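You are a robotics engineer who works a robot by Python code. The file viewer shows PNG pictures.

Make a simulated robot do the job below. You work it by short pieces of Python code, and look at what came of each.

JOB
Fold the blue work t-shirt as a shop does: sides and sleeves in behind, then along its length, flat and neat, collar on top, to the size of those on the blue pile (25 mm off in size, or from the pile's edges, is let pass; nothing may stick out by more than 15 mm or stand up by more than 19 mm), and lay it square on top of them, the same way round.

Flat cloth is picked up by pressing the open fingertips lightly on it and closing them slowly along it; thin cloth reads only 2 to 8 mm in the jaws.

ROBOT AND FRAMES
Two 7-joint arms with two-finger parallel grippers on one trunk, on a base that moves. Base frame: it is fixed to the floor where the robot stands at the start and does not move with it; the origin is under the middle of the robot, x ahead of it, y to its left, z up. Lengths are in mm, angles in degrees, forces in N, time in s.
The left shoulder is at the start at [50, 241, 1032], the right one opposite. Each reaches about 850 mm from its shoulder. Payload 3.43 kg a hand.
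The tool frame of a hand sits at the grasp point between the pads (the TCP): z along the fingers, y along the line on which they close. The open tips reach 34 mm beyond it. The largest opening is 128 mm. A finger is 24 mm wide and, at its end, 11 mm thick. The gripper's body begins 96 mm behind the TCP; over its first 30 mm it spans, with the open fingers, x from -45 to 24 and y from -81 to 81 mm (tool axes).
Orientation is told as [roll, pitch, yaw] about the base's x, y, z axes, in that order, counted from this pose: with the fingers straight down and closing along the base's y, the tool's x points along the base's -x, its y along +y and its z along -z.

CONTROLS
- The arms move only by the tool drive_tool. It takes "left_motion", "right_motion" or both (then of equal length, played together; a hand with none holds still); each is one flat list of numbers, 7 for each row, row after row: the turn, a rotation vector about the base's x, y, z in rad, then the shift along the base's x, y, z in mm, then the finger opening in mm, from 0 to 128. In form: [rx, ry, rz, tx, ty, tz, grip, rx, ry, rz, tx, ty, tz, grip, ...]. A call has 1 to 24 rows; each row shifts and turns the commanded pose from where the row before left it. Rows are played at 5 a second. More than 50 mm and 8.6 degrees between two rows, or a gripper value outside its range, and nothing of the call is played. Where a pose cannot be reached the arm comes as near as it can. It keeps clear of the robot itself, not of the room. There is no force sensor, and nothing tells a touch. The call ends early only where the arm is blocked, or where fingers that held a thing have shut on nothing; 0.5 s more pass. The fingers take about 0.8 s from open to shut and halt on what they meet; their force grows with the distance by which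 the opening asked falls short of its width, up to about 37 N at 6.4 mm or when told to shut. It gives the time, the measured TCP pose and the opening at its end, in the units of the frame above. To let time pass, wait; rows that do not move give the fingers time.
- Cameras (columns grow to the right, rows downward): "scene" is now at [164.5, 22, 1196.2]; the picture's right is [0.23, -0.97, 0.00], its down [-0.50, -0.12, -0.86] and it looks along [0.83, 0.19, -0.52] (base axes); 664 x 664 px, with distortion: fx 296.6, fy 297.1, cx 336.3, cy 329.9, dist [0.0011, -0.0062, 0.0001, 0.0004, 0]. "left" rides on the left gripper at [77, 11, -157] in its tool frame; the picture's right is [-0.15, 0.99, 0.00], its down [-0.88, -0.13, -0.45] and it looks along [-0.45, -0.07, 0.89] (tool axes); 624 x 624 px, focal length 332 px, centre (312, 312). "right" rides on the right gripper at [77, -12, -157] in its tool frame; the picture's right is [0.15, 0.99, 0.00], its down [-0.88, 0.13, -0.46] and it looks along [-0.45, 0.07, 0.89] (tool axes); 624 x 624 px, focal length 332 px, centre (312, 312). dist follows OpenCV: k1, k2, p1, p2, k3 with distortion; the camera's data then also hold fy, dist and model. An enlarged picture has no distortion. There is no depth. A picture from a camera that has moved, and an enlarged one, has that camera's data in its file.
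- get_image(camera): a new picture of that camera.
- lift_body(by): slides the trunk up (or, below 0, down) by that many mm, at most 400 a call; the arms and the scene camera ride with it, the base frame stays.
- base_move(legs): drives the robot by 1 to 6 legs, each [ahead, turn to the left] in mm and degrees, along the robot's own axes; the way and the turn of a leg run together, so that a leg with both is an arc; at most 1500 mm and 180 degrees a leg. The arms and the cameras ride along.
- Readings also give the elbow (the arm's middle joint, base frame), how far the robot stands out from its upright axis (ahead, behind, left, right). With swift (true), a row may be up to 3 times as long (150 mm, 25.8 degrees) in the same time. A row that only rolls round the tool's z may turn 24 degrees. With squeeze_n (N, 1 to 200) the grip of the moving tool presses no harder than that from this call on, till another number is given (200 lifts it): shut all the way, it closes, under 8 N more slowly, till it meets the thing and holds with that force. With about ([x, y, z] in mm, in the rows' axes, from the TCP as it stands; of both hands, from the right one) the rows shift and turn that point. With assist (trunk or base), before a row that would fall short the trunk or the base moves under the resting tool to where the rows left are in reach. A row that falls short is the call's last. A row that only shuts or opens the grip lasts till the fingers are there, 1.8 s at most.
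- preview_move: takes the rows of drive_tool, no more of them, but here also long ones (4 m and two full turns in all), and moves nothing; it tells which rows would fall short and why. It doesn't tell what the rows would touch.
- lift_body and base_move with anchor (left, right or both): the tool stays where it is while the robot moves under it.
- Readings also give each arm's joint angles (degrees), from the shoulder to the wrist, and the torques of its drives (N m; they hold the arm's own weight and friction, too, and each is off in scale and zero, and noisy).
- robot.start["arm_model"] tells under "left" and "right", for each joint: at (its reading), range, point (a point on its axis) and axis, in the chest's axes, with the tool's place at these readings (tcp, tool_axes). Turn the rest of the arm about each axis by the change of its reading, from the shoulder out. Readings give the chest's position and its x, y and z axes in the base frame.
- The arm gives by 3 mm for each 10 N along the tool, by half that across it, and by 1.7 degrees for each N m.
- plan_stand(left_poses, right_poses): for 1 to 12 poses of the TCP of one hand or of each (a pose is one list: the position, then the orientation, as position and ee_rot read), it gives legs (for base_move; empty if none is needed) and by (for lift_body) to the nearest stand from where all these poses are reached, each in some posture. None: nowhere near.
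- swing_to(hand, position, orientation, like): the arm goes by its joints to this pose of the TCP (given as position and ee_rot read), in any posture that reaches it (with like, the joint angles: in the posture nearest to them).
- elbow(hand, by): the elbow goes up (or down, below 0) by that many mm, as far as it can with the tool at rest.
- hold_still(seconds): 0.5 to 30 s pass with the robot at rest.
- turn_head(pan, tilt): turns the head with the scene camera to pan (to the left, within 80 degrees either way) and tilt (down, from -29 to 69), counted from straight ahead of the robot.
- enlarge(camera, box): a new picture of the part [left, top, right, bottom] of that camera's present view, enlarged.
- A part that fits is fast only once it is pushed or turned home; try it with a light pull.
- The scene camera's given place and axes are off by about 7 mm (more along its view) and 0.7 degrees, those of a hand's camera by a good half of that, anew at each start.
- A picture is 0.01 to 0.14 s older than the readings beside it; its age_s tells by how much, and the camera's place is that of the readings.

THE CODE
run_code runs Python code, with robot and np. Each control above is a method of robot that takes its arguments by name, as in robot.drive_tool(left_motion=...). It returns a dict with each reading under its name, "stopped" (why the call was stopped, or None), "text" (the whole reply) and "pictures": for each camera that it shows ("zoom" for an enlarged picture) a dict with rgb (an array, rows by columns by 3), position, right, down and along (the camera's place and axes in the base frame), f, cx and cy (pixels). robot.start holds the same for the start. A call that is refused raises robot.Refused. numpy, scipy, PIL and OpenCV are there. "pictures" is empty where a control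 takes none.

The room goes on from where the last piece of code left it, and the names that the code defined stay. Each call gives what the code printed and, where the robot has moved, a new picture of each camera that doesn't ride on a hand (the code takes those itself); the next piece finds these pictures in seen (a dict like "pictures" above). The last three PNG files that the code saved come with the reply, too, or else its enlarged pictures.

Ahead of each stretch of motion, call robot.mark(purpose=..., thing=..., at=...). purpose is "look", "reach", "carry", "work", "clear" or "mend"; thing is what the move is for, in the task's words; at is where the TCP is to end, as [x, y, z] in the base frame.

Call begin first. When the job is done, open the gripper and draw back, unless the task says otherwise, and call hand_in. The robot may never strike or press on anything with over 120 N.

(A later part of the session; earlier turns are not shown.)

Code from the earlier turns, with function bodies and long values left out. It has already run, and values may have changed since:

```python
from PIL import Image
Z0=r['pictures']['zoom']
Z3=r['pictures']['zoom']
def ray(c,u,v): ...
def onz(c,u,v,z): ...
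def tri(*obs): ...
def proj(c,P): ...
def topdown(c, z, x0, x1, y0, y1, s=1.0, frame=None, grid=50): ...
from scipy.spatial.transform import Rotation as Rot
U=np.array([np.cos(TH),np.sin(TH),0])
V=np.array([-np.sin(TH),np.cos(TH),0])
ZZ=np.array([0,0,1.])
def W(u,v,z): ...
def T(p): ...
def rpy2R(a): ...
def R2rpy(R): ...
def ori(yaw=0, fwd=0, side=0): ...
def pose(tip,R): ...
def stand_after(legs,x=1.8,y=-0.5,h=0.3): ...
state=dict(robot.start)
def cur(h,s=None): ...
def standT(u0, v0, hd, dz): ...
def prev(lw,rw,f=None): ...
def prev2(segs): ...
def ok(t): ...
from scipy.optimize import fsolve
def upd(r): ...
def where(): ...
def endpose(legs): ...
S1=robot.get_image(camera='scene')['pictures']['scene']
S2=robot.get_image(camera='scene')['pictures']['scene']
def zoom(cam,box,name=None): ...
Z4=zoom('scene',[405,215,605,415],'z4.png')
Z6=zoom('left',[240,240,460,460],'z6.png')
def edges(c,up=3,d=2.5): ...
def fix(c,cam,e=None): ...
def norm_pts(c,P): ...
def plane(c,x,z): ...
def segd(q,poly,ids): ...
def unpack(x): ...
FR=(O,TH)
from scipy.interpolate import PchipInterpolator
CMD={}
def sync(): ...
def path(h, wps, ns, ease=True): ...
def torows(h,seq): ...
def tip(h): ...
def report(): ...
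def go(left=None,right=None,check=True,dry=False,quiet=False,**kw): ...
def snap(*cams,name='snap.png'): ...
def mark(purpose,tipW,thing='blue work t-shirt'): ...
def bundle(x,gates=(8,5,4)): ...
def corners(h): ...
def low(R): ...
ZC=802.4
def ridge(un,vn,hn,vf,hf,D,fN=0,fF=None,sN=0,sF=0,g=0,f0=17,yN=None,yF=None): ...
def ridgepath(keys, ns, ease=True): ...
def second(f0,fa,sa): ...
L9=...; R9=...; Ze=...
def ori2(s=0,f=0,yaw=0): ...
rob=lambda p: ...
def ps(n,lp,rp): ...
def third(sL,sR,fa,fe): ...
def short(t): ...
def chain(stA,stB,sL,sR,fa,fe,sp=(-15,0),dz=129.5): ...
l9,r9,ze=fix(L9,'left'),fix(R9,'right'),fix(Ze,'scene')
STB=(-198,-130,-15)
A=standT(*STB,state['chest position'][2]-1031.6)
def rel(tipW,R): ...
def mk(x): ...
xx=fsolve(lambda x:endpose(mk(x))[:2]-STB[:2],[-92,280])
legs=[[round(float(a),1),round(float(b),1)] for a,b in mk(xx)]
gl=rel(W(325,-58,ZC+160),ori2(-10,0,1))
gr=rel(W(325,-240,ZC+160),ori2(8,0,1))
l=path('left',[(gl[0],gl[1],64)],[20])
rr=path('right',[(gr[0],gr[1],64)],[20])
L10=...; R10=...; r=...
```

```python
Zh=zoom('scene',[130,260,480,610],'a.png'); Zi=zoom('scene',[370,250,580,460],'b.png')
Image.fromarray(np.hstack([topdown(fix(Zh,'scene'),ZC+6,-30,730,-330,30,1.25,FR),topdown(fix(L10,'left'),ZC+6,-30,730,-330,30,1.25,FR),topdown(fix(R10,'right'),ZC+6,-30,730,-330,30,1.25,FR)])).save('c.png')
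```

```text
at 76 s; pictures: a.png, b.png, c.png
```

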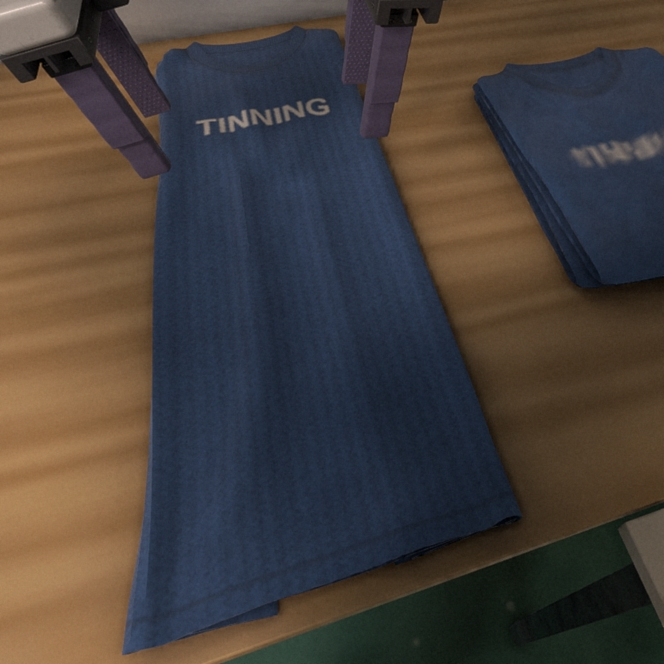

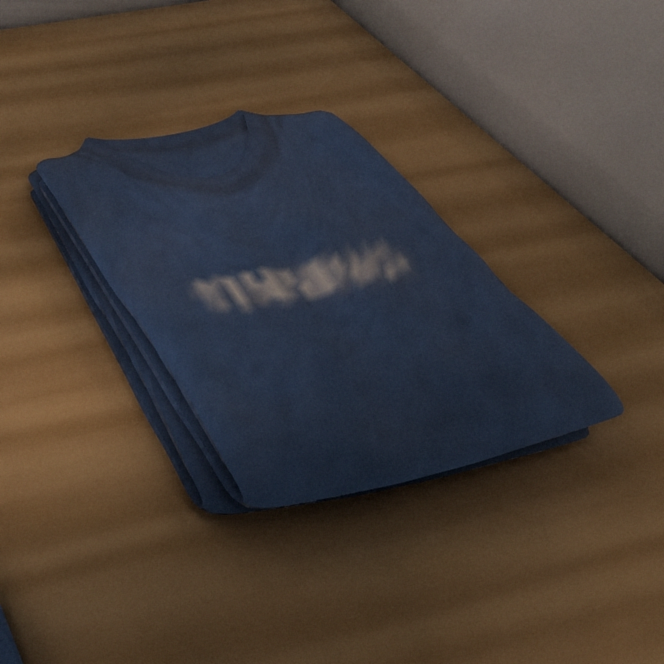

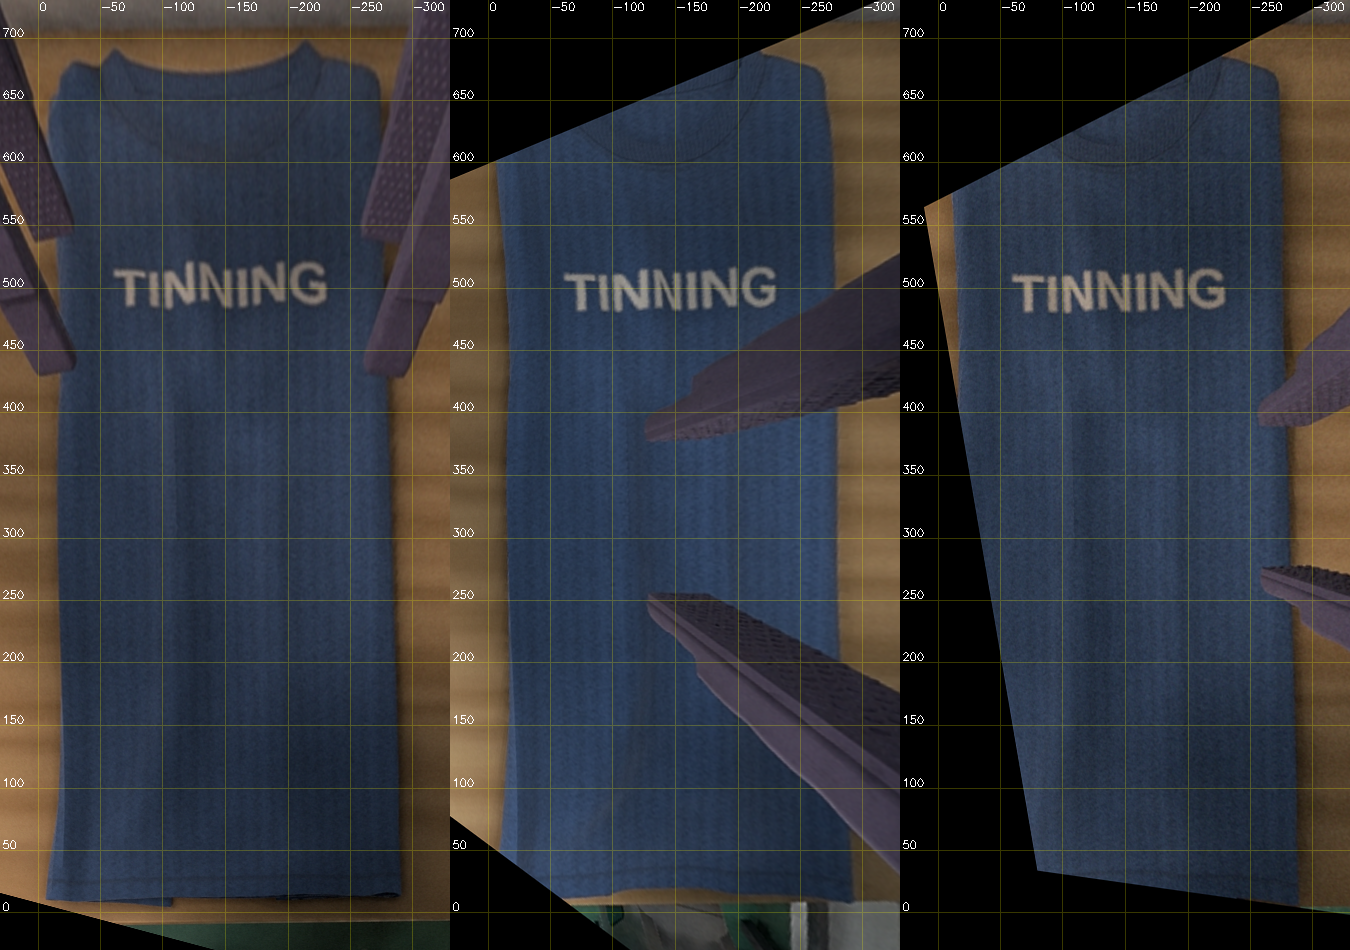

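```python
RL=ori2(-10,0,1); RR=ori2(8,0,1)
ML=W(340,-78,low(RL)); MR=W(342.5,-216,low(RR))
l=path('left',[(ML+(ZC+25)*ZZ,RL,62),(ML+802.3*ZZ,RL,62)],[7,4]); rr=path('right',[(MR+(ZC+25)*ZZ,RR,62),(MR+802.3*ZZ,RR,62)],[7,4])
mark('reach',ML+ZC*ZZ)
r=go(l,rr)
if r: snap('left','right'); zoom('scene',[130,200,430,500],'a.png')
```

```text
left tip [340.1 -78.7 806.5] err [ 0.1 -0.7  2.1] rot err 0.1 grip 61.0 
    q [66.6, 42.9, -73.9, 92.2, 77.6, -81.3, -27.3] tq [12.04, 1.66, 5.27, 1.5, 0.09, 0.04, -0.03] elbow [ 183.  224. 1076.]
right tip [ 342.7 -215.9  806. ] err [0.2 0.1 2.1] rot err 0.1 grip 60.9 
    q [90.2, -5.8, -114.6, 47.6, -65.7, 67.8, -58.0] tq [17.42, 0.04, 4.33, -2.3, 0.09, -0.13, 0.12] elbow [  98. -405. 1159.]
at 78 s; pictures: scene, snap.png, a.png
```

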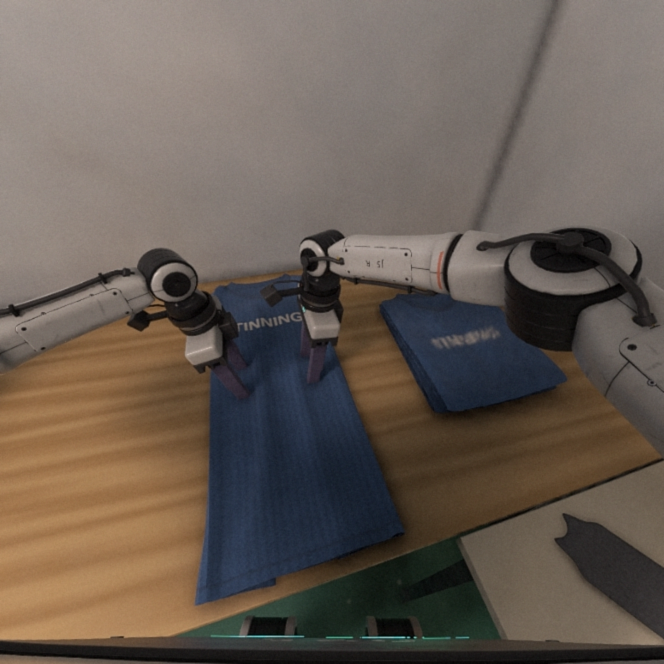

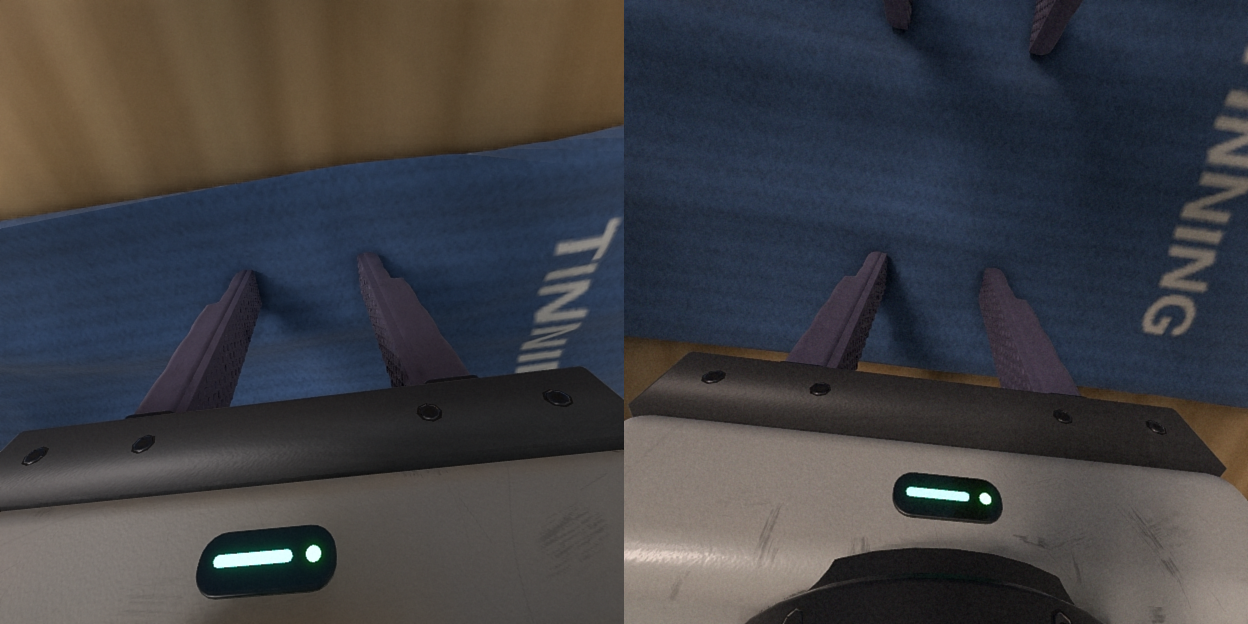

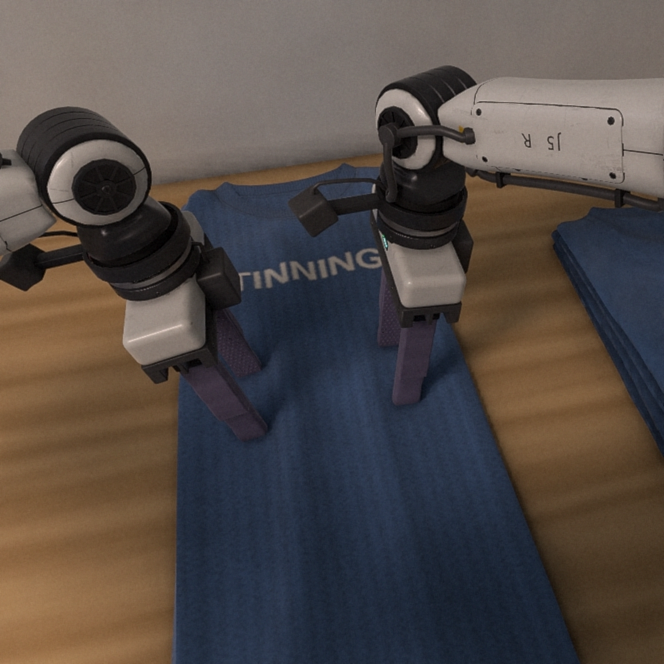

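```python
gs=[58,54,50,46,42,38,34,30,26,22,17,12,0,0]
mark('work',ML+ZC*ZZ)
r=go([(ML+802.3*ZZ,RL,g) for g in gs],[(MR+802.3*ZZ,RR,g) for g in gs])
snap('left','right'); a=zoom('left',[200,130,420,350],'a.png'); c=zoom('scene',[130,260,480,610],'c.png')
```

```text
left tip [340.9 -78.9 806.9] err [ 0.9 -0.9  2.6] rot err 0.5 grip 6.9 
    q [66.4, 43.1, -73.7, 92.6, 77.3, -81.1, -27.1] tq [11.3, 1.74, 4.79, 1.47, 0.27, -0.19, -0.01] elbow [ 182.  226. 1076.]
right tip [ 343.2 -215.9  806.3] err [0.7 0.1 2.4] rot err 0.3 grip 7.7 
    q [90.0, -5.9, -114.3, 47.0, -65.5, 68.1, -58.5] tq [17.42, -0.14, 4.5, -2.13, 0.07, -0.16, 0.11] elbow [  98. -404. 1158.]
at 86 s; pictures: scene, snap.png, a.png, c.png
```

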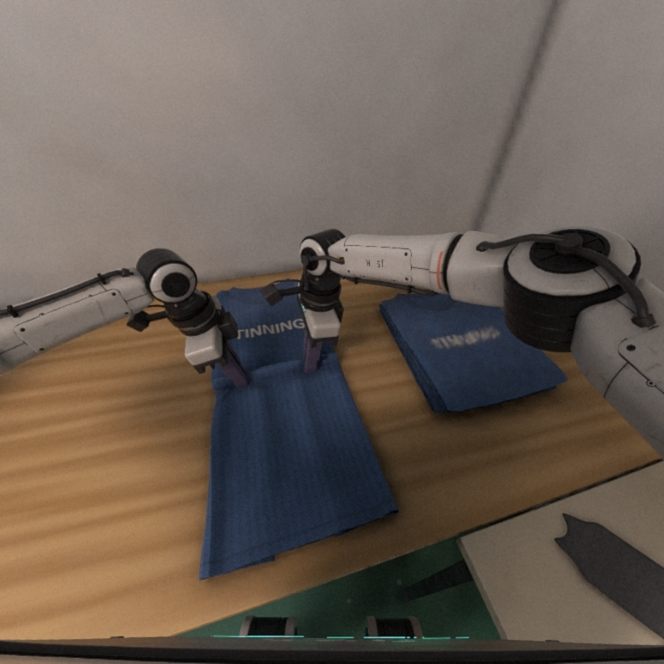

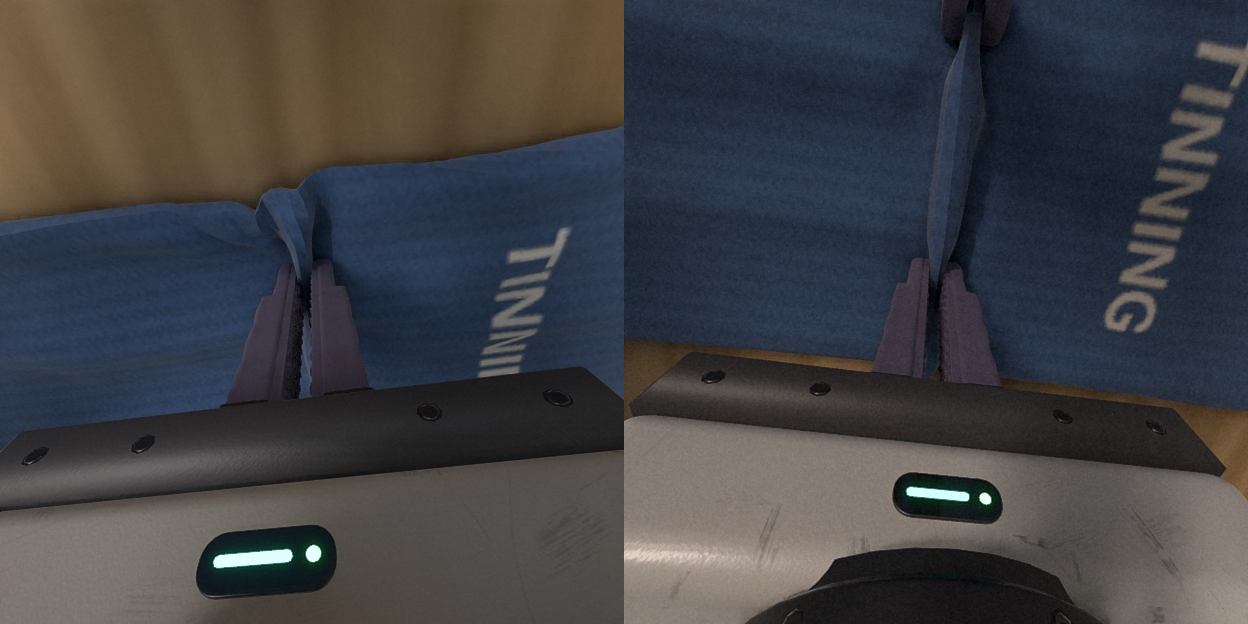

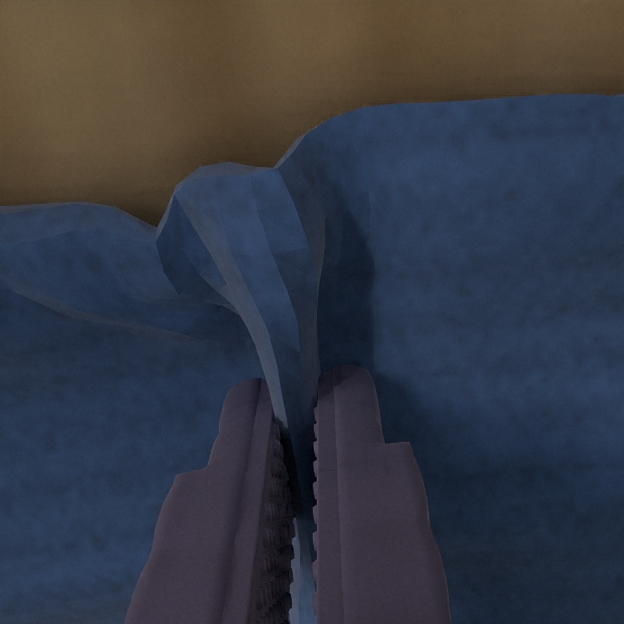

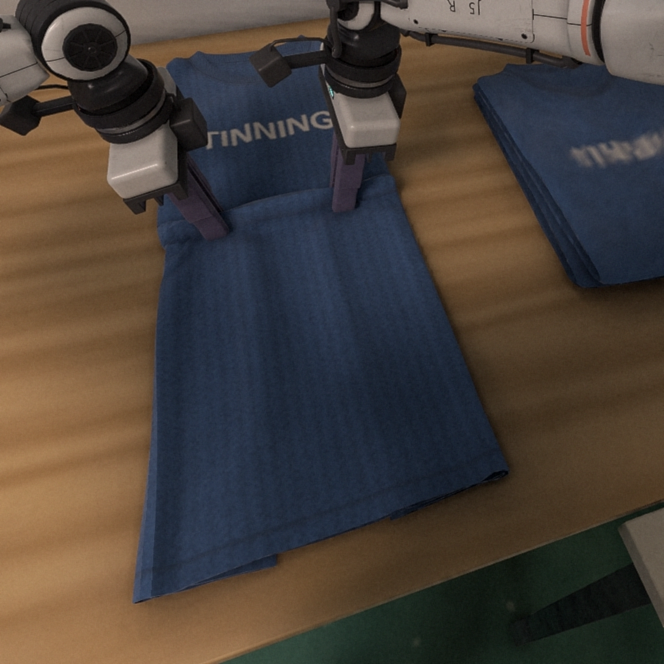

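```python
z3,z4,z6,zi=fix(Z3,'scene'),fix(Z4,'scene'),fix(Z6,'left'),fix(Zi,'scene')
PILE={}
for n,o in dict(tNL=[(z3,470,572),(z4,290,484),(z6,125,258),(zi,243,506)],tFL=[(z3,65,210),(z4,41,203),(z6,528,328),(zi,38,164)],colL=[(z3,133,203),(z4,79,181),(z6,541,392),(zi,87,138)],colR=[(z3,387,198),(z4,219,153),(zi,241,111)],tFR=[(z3,535,201),(z4,305,151),(zi,331,112)],bNL=[(z3,392,598),(z4,248,494),(z6,150,229),(zi,204,509)],tNR=[(z4,614,394),(fix(S1,'scene'),642,404),(fix(S2,'scene'),379,350),(zi,623,409)],bNR=[(z4,583,417),(zi,588,431),(z0:=fix(Z0,'scene'),663,436)]).items():
    p,e=tri(*o); PILE[n]=T(p); print(n,T(p),e)
Image.fromarray(topdown(zi,833,130,560,-740,-380,2,FR)).save('a.png')
def pair(u,v,z,f,yaw=1,sL=-10,sR=8,sp=138,g=0):
    d=np.array([-np.sin(np.radians(yaw)),np.cos(np.radians(yaw))])*sp/2
    return (W(u+d[0],v+d[1],z),ori2(sL,f,yaw),g),(W(u-d[0],v-d[1],z),ori2(sR,f,yaw),g)
def pairpath(keys,ns,ease=True):
    names=list(keys[0]); Y=np.array([[k[n] for n in names] for k in keys],float); ts=np.r_[0,np.cumsum(ns)].astype(float); N=int(ts[-1])
    w=np.ones(N)
    if ease: w[0]=w[-1]=0.35; w[1]=w[-2]=0.7
    s=np.cumsum(w)/w.sum()*N
    Q=PchipInterpolator(ts,Y)(s) if len(Y)>2 else Y[0]+(Y[1]-Y[0])*(s/N)[:,None]
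    o=[pair(**dict(zip(names,q))) for q in Q]
    return [a for a,b in o],[b for a,b in o]
Q0=dict(u=341.2,v=-147,z=804.2,f=0,yaw=1,sL=-10,sR=8,sp=138)
Q1=dict(Q0,u=365,z=850,f=8,sp=140)
Q2=dict(Q0,u=470,z=985,f=40,sp=141)
Q3=dict(Q0,u=545,z=1185,f=72,sp=141)
l,rr=pairpath([Q0,Q1,Q2,Q3],[4,7,9])
mark('work',l[-1][0])
r=go(l,rr)
if r: snap('left','right'); c=zoom('scene',[100,60,460,420],'c.png')
```

```text
tNL [ 165.56 -436.65  830.8 ] [1.0, 1.2, 2.2, 0.4]
tFL [ 472.85 -427.6   836.3 ] [1.0, 0.9, 2.1, 2.1]
colL [ 515.24 -491.67  819.7 ] [0.3, 0.8, 0.9, 0.4]
colR [ 518.08 -639.58  820.5 ] [0.6, 0.4, 0.6]
tFR [ 482.83 -698.65  834.  ] [2.7, 1.2, 1.6]
bNL [ 179.4  -424.29  808.  ] [0.7, 0.4, 0.4, 1.0]
tNR [ 163.58 -693.87  839.6 ] [3.0, 0.2, 3.2, 0.8]
bNR [ 166.   -688.32  812.6 ] [0.5, 0.4, 0.2]
left tip [ 543.7  -77.  1184.7] err [-0.1 -0.5 -0.3] rot err 0.2 grip 6.6 
    q [88.4, 45.2, -69.1, 103.7, 30.1, -73.4, -24.2] tq [14.6, 0.68, 7.1, 0.02, -1.21, 0.56, -0.06] elbow [ 193.  233. 1167.]
right tip [ 546.2 -217.7 1184.7] err [-0.1 -0.2 -0.3] rot err 0.2 grip 7.1 
    q [121.5, 1.3, -121.4, 69.1, -125.0, 28.6, -3.4] tq [19.57, 2.56, 6.37, -5.87, -0.68, -0.09, 0.14] elbow [  52. -433. 1320.]
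at 91 s; pictures: scene, a.png, snap.png, c.png
```

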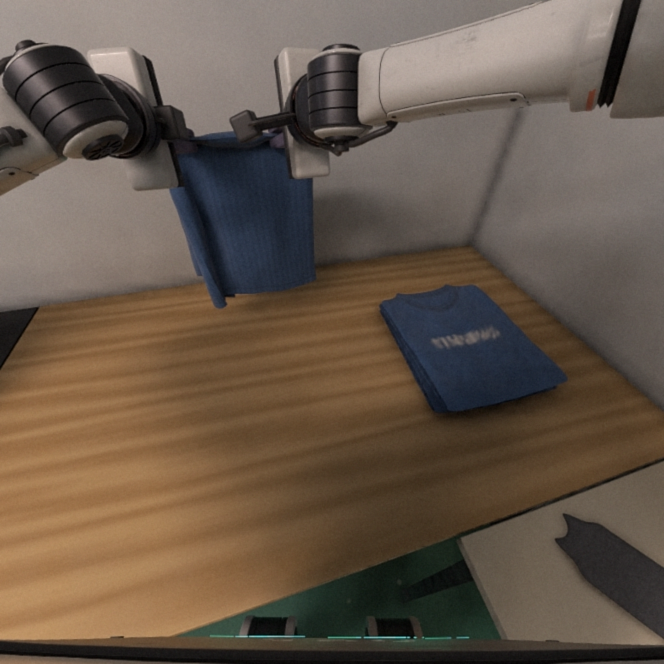

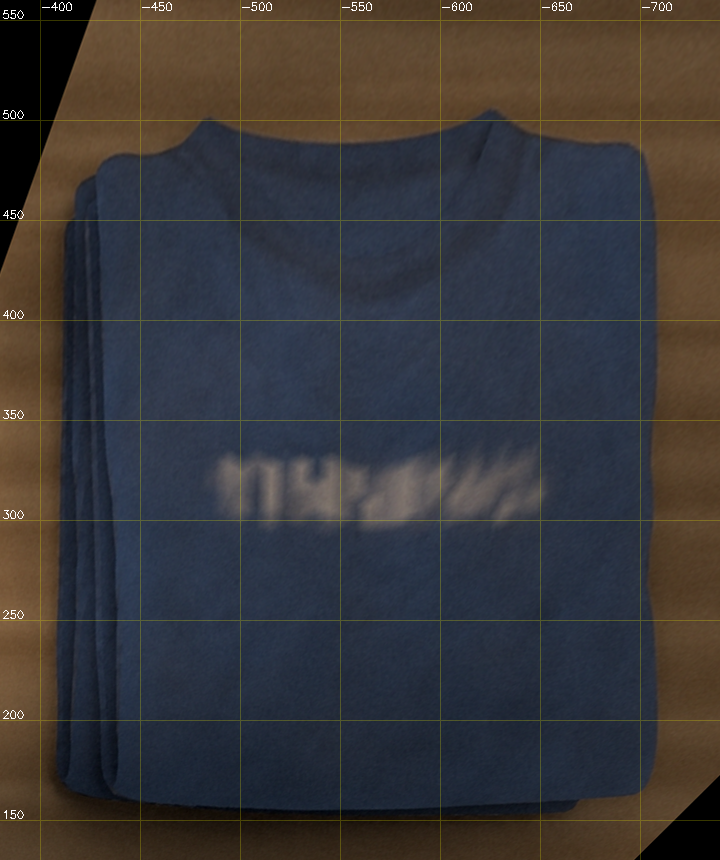

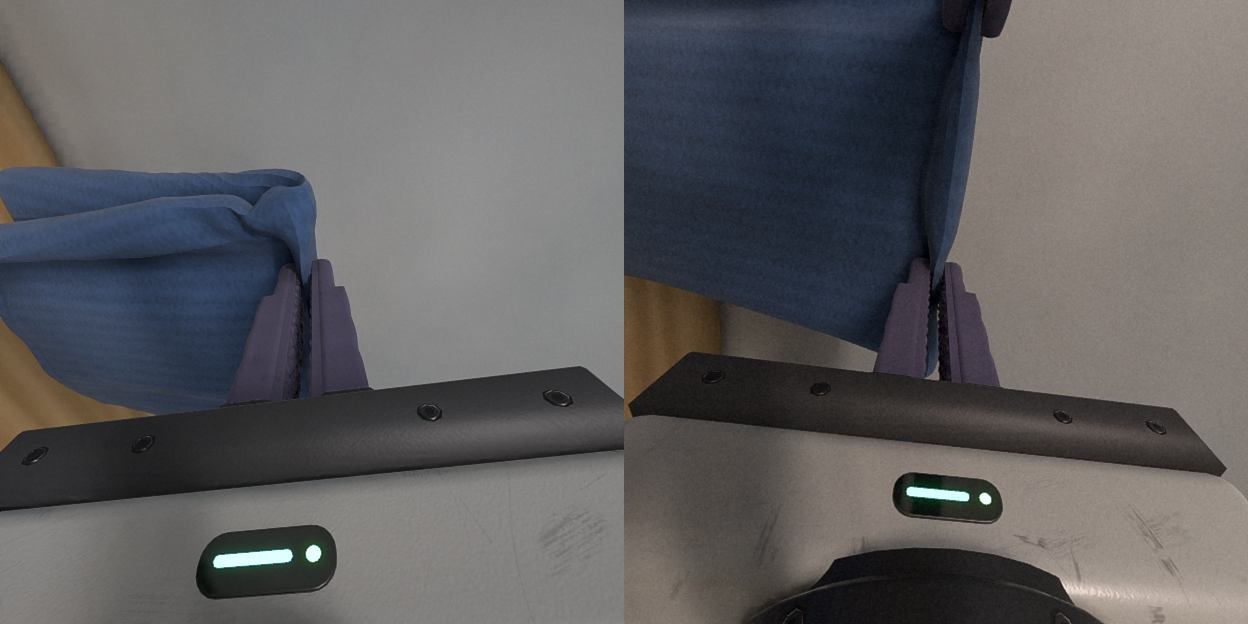

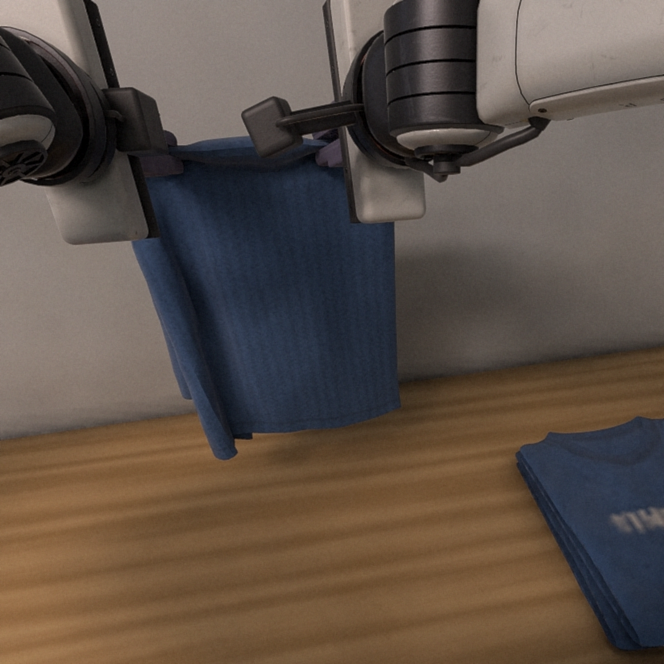

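```python
Zj=zoom('scene',[150,120,350,320],'a.png'); Zk=zoom('left',[0,100,340,440],'b.png'); Zl=zoom('scene',[185,245,265,325],'c.png')
```

```text
at 95 s; pictures: a.png, b.png, c.png
```

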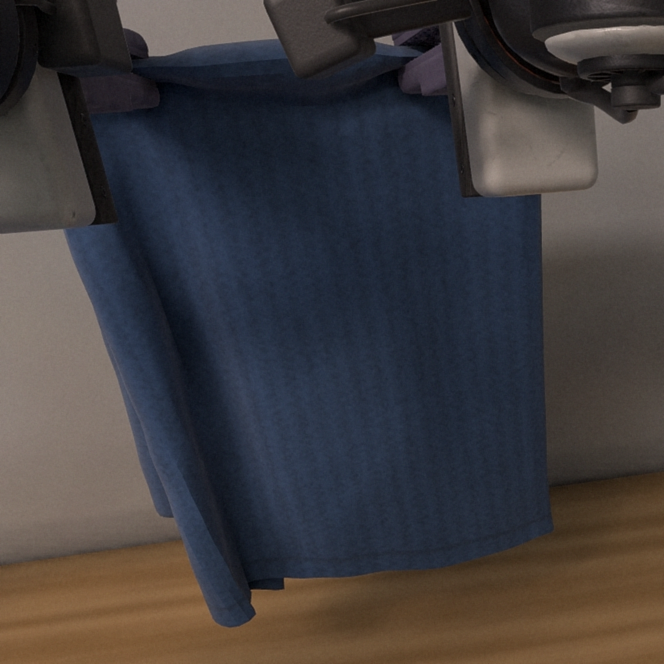

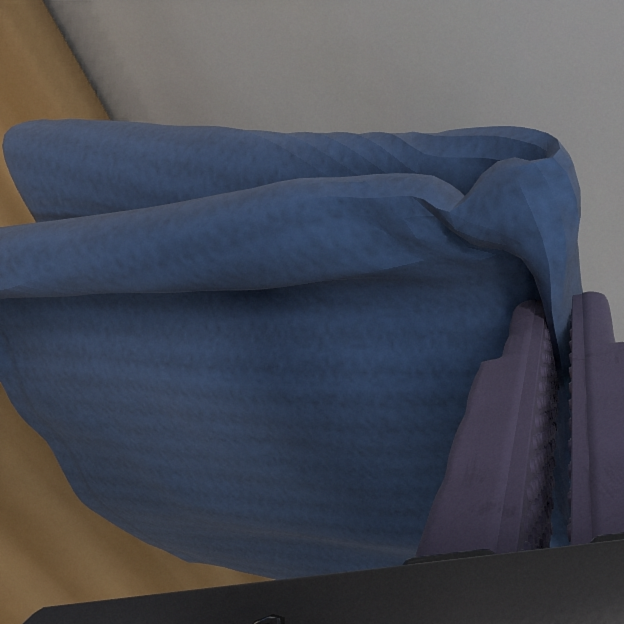

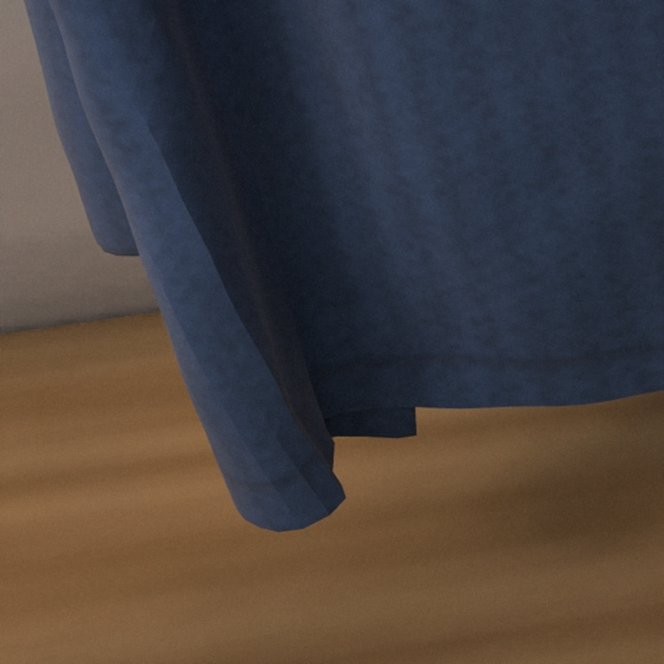

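```python
zj,zl,zk=fix(Zj,'scene'),fix(Zl,'scene'),fix(Zk,'left')
for zz in (868,880):
    print('z',zz)
    for n,(c,a,b) in dict(foldtip=(zl,280,531),foldL=(zl,240,516),foldR=(zl,345,497),root=(zl,325,412),flapcorner=(zl,415,435),hem1=(zl,540,405),hemmid=(zj,440,567),hemR=(zj,552,530),shoulderL=(zl,115,254)).items():
        print('  ',n,T(onz(c,a,b,zz)).round())
print('shoulderL tri',T(tri((zl,115,254),(zk,6,140))[0]),tri((zl,115,254),(zk,6,140))[1])
r_=robot.get_image(camera='right')['pictures']['right']; Zm=zoom('right',[0,0,400,400],'a.png')
Zn=zoom('scene',[90,60,250,220],'b.png')
```

```text
z 868
   foldtip [503. -46. 868.]
   foldL [512. -36. 868.]
   foldR [514. -63. 868.]
   root [553. -58. 868.]
   flapcorner [537. -83. 868.]
   hem1 [ 542. -117.  868.]
   hemmid [ 536. -193.  868.]
   hemR [ 561. -281.  868.]
   shoulderL [648.   4. 868.]
z 880
   foldtip [488. -50. 880.]
   foldL [497. -39. 880.]
   foldR [498. -66. 880.]
   root [537. -61. 880.]
   flapcorner [521. -85. 880.]
   hem1 [ 526. -119.  880.]
   hemmid [ 520. -192.  880.]
   hemR [ 545. -278.  880.]
   shoulderL [629.  -1. 880.]
shoulderL tri [591.75  -9.68 903.7 ] [0.3, 0.3]
at 98 s; pictures: a.png, b.png
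```

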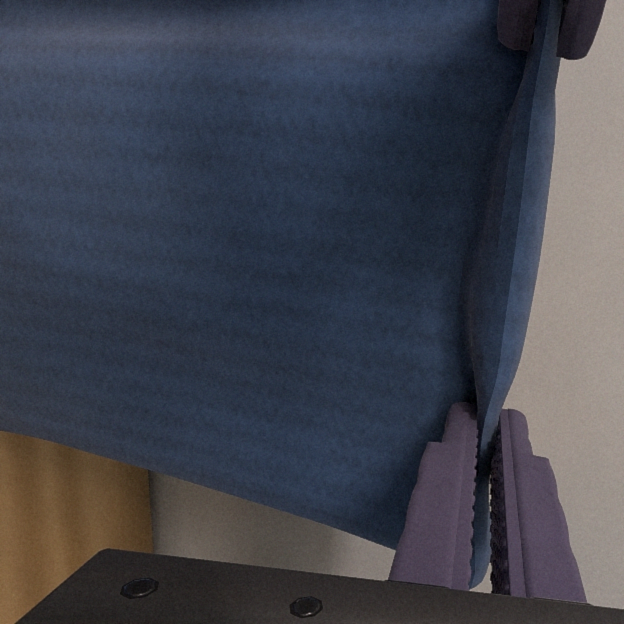

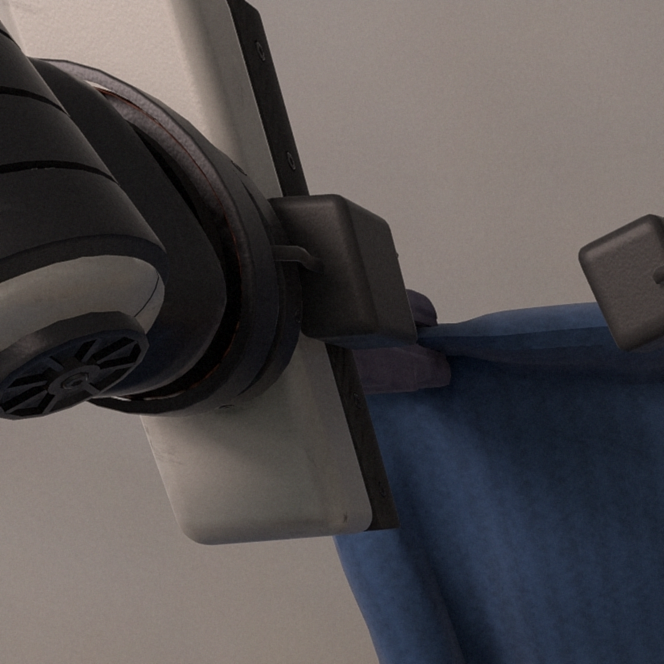

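```python
def pair(u,v,z,f,yaw=1,sL=-10,sR=8,sp=138,g=0,rL=0,rR=0,dzL=0):
    d=np.array([-np.sin(np.radians(yaw)),np.cos(np.radians(yaw))])*sp/2
    ax=np.cos(np.radians(yaw))*U+np.sin(np.radians(yaw))*V
    Rr=lambda a: Rot.from_rotvec(np.radians(a)*ax).as_matrix()
    return (W(u+d[0],v+d[1],z+dzL),Rr(rL)@ori2(sL,f,yaw),g),(W(u-d[0],v-d[1],z),Rr(rR)@ori2(sR,f,yaw),g)
Q3=dict(Q3,rL=0,rR=0,dzL=0)
Q4=dict(Q3,rL=18,z=1192,dzL=2,f=66)
l,rr=pairpath([Q3,Q4],[5])
mark('work',l[-1][0])
r=go(l,rr)
if r: Zj=zoom('scene',[150,120,350,320],'a.png'); Zk=zoom('left',[0,60,400,460],'b.png')
```

```text
left tip [ 543.6  -76.6 1193.4] err [-0.1 -0.1 -0.6] rot err 0.1 grip 6.6 
    q [96.9, 38.0, -73.6, 95.2, 37.8, -84.2, -40.7] tq [15.34, -0.63, 6.51, -0.87, -1.08, 0.41, -0.18] elbow [ 207.  197. 1206.]
right tip [ 546.4 -217.9 1191.2] err [ 0.2 -0.4 -0.8] rot err 0.2 grip 7.1 
    q [122.7, -0.5, -120.5, 62.7, -100.9, 29.4, -25.1] tq [19.04, 2.23, 5.47, -6.25, -0.6, -0.46, 0.16] elbow [  51. -422. 1328.]
at 101 s; pictures: scene, a.png, b.png
```

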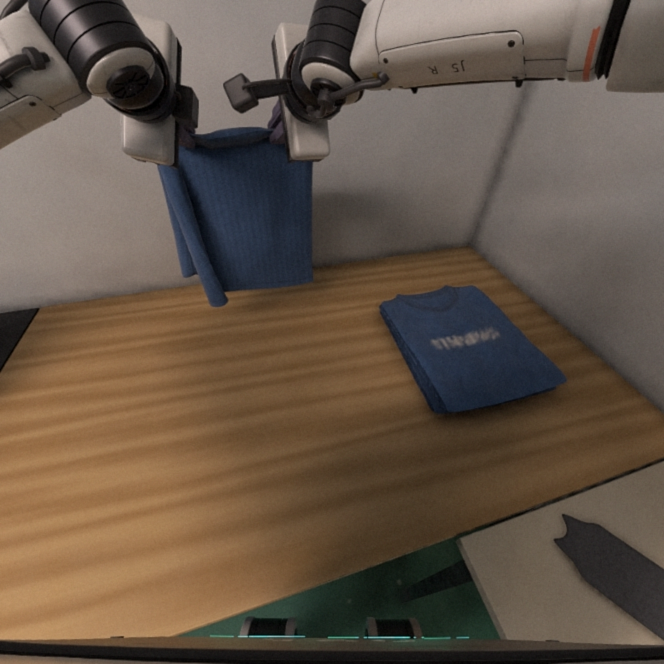

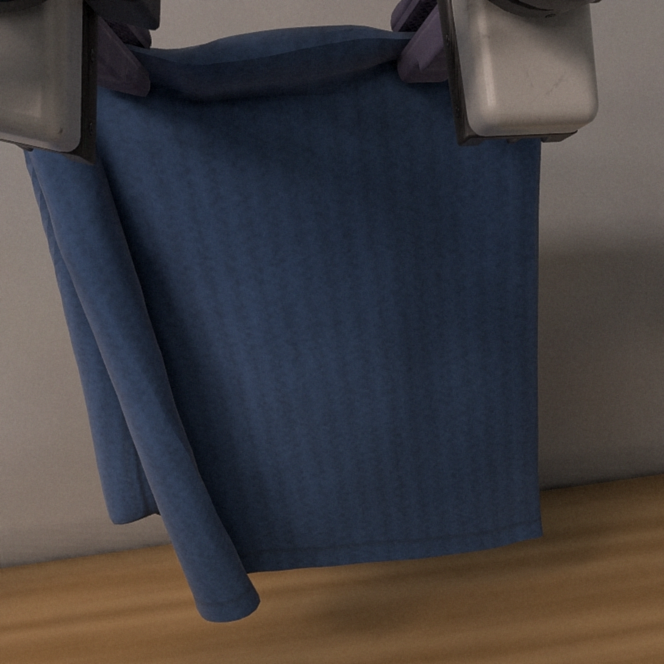

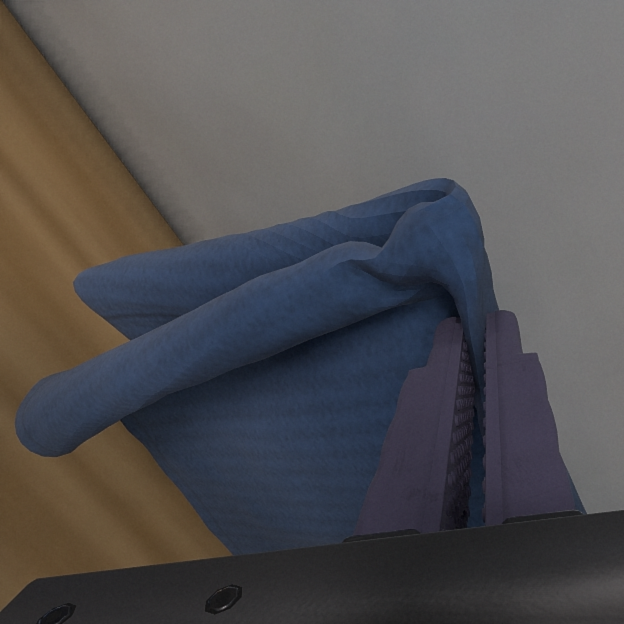

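```python
zj,zk=fix(Zj,'scene'),fix(Zk,'left')
for n,o in dict(tip=((zj,228,622),(zk,28,443)),sh=((zj,113,522),(zk,74,283))).items():
    p,e=tri(*o); print(n,T(p),e)
for n,(a,b) in dict(hem1=(290,570),hemmid=(440,557),hemR=(541,535)).items(): print(n,T(onz(zj,a,b,882)).round())
u0,v0,h0=where(); dzc=state['chest position'][2]-1031.6
for hd in (-26,-30):
  for dz in (dzc,dzc+60):
    B=standT(u0,v0,hd,dz)
    for f,sL,sR in ((72,-30,-5),(62,-30,-8),(56,-32,-12)):
        ks=[dict(Q4,u=535,v=-535,z=1195,yaw=0,f=f,sL=sL,sR=sR,rL=8),dict(Q4,u=460,v=-566,z=1120,yaw=0,f=f-5,sL=sL,sR=sR,rL=8),dict(Q4,u=320,v=-566,z=985,yaw=0,f=45,sL=-26,sR=-3,rL=4),dict(Q4,u=188,v=-566,z=855,yaw=0,f=40,sL=-22,sR=0,rL=0),dict(Q4,u=140,v=-566,z=865,yaw=0,f=40,sL=-24,sR=0,rL=0)]
        o=[pair(**k) for k in ks]
        print(hd,round(dz),f,short(prev([a[:2] for a,b in o],[b[:2] for a,b in o],B)))
```

```text
tip [493.27 -50.21 884.1 ] [1.7, 1.7]
sh [561.52  15.11 926.7 ] [0.5, 0.5]
hem1 [542. -89. 882.]
hemmid [ 532. -194.  882.]
hemR [ 541. -269.  882.]
-26 137 72 OK
-26 137 62 OK
-26 137 56 right: row 1 (row 1: the arm is stretched; short by 32.0 mm and 2.0 degrees
-26 197 72 OK
-26 197 62 OK
-26 197 56 OK
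-30 137 72 OK
-30 137 62 right: row 1 (row 1: the arm is stretched; short by 31.0 mm and 1.0 degrees
-30 137 56 right: row 1, 2 (row 1: the arm is stretched; short by 54.0 mm and 4.0 degr
-30 197 72 OK
-30 197 62 right: row 1 (row 1: the arm is stretched; short by 8.0 mm and 0.0 degrees;
-30 197 56 right: row 1 (row 1: the arm is stretched; short by 34.0 mm and 2.0 degrees
at 101 s; pictures: scene
```

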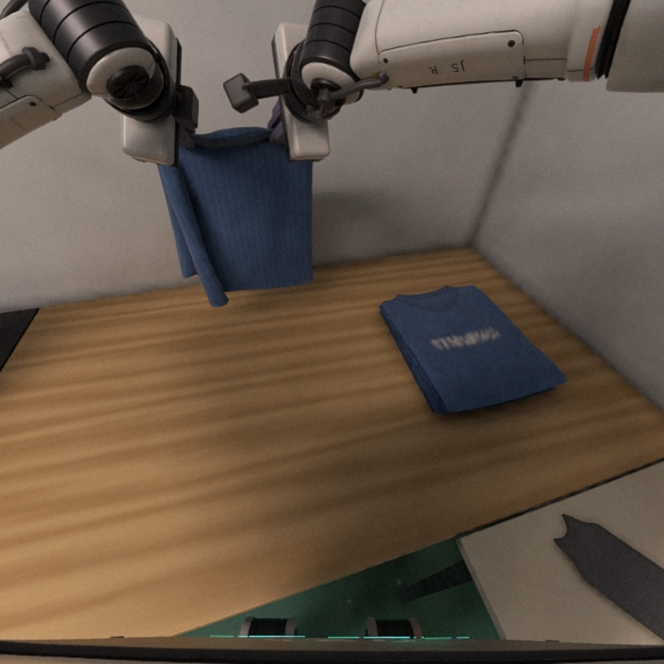

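```python
mark('carry',W(535,-480,1192))
r=upd(robot.base_move(legs=[[0,-11.3]])); print(where())
sync(); report()
CMD['left']=CMD['left'][:2]+(0,); CMD['right']=CMD['right'][:2]+(0,)
tl,tr=T(CMD['left'][0]),T(CMD['right'][0]); cc=(tl+tr)/2; yw=np.degrees(np.arctan2(tr[0]-tl[0],tl[1]-tr[1])); print(cc,yw,np.linalg.norm((tl-tr)[:2]))
Q5=dict(Q4,u=cc[0],v=cc[1],z=tr[2],yaw=yw,dzL=tl[2]-tr[2])
Q6=dict(Q4,u=538,v=-548,z=1192,yaw=0,f=64,sL=-30,sR=-4,rL=0,dzL=0)
l,rr=pairpath([Q5,Q6],[16])
r=go(l,rr)
if r:
    upd(robot.turn_head(pan=-12,tilt=40))
    snap('left','right')
```

```text
(np.float64(-196.56060457102592), np.float64(-127.1459741032833), np.float64(-26.5))
left tip [ 539.3 -222.7 1193.8] err [0. 0. 0.] rot err 0.0 grip 6.6 
    q [96.9, 38.0, -73.5, 95.2, 37.8, -84.1, -40.7] tq [14.48, -0.57, 6.37, -0.79, -1.13, 0.27, -0.09] elbow [ 261.  111. 1205.]
right tip [ 514.4 -360.7 1191.9] err [0. 0. 0.] rot err 0.0 grip 7.1 
    q [122.7, -0.6, -120.5, 62.5, -100.9, 29.5, -25.2] tq [19.9, 2.77, 5.69, -6.21, -0.47, -0.47, 0.15] elbow [ -11. -465. 1328.]
[ 526.86 -291.69 1192.83] -10.22458927073182 140.23547958984972
PREVIEW: right hand would fall short: row 15 (row 15: the arm is stretched; short by 8.0 mm and 0.0 degrees; the last pose is in reach with the trunk moved by 50.0 mm; with assist the robot looks for a place from which the rows are in reach)
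at 103 s; pictures: scene
```

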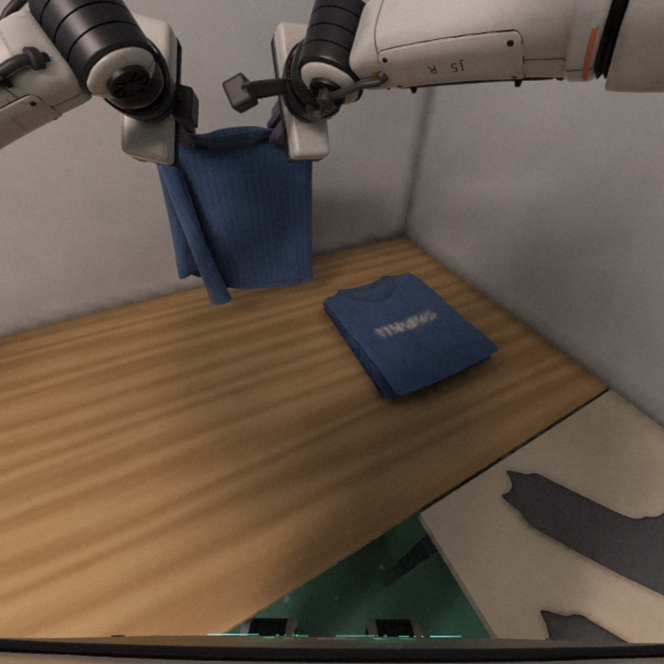

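```python
Q6=dict(Q4,u=532,v=-548,z=1180,yaw=0,f=65,sL=-30,sR=-5,rL=0,dzL=0)
l,rr=pairpath([Q5,Q6],[16])
r=go(l,rr)
if r:
    snap('left','right'); Zo=zoom('scene',[270,110,510,350],'a.png')
```

```text
left tip [ 532.1 -477.5 1179.6] err [ 0.1 -0.  -0.4] rot err 0.4 grip 6.6 
    q [92.7, 3.8, -68.9, 55.1, 30.8, -59.0, -27.2] tq [17.87, 0.95, 4.99, 1.67, -0.9, 0.58, -0.02] elbow [ 235.  -69. 1185.]
right tip [ 531.4 -618.2 1180. ] err [-0.6  0.3  0. ] rot err 0.2 grip 7.1 
    q [103.9, 7.2, -97.3, 22.3, -70.8, 35.8, -101.9] tq [23.41, 0.33, 3.53, -2.29, -0.01, -0.91, 0.17] elbow [   2. -517. 1235.]
at 110 s; pictures: scene, snap.png, a.png
```

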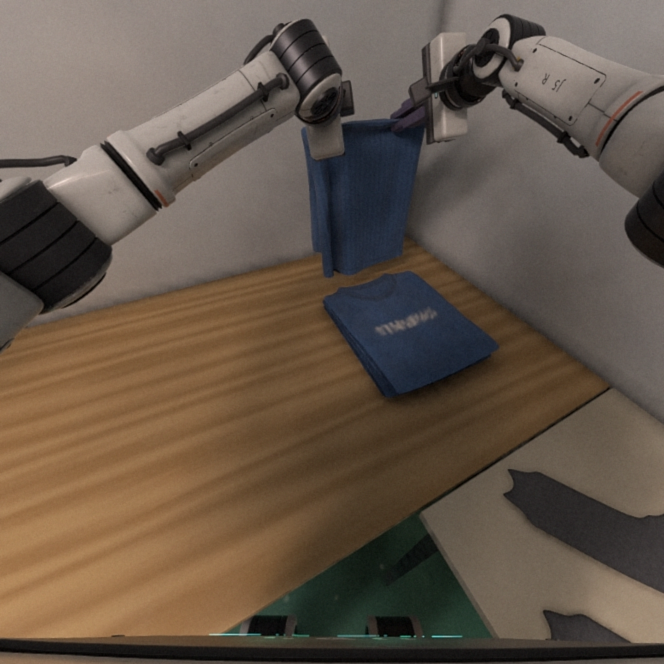

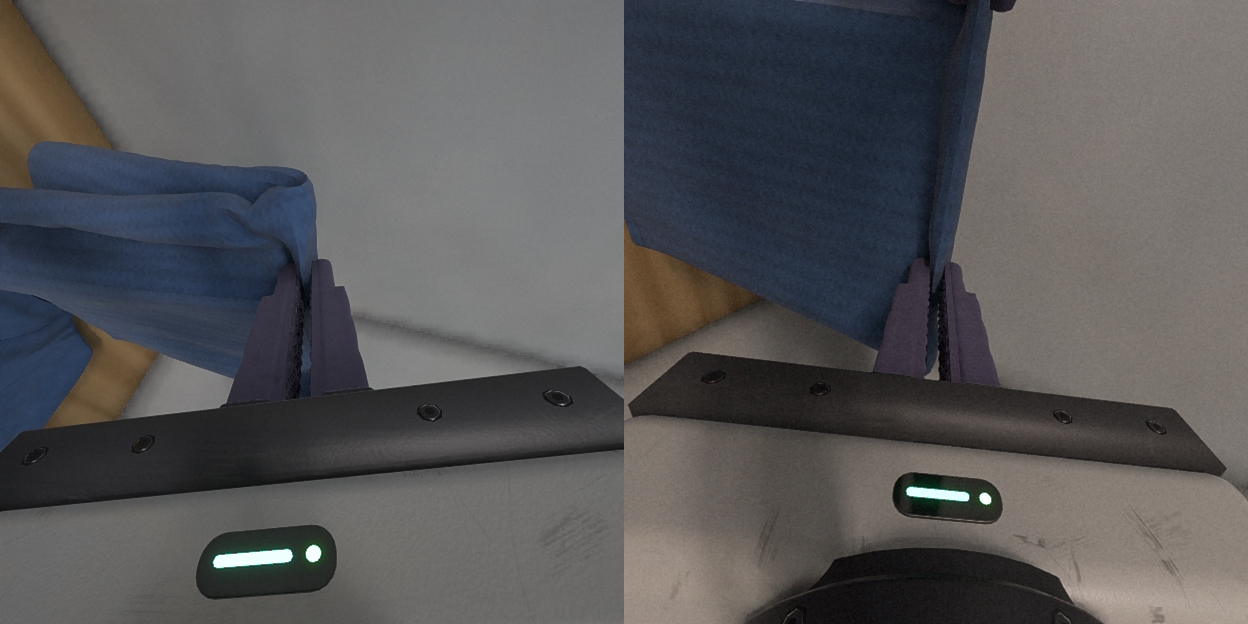

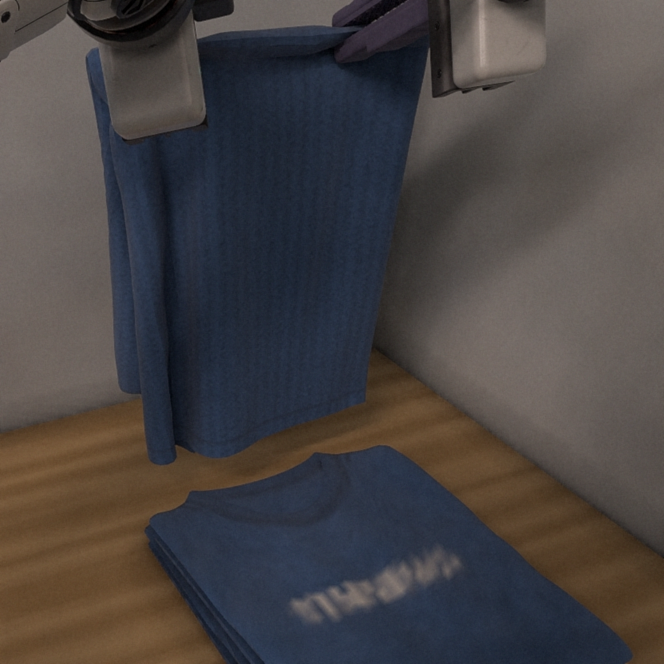

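```python
Lq,Rq=snap('left','right',name='x.png'); Zo=zoom('scene',[295,215,425,345],'a.png'); Zp=zoom('left',[0,120,260,380],'b.png')
zo=fix(Zo,'scene'); print(Zo['f'],Zo['cx'],Zo['cy'])
```

```text
1514.9 210.9 586.4
at 110 s; pictures: x.png, a.png, b.png
```

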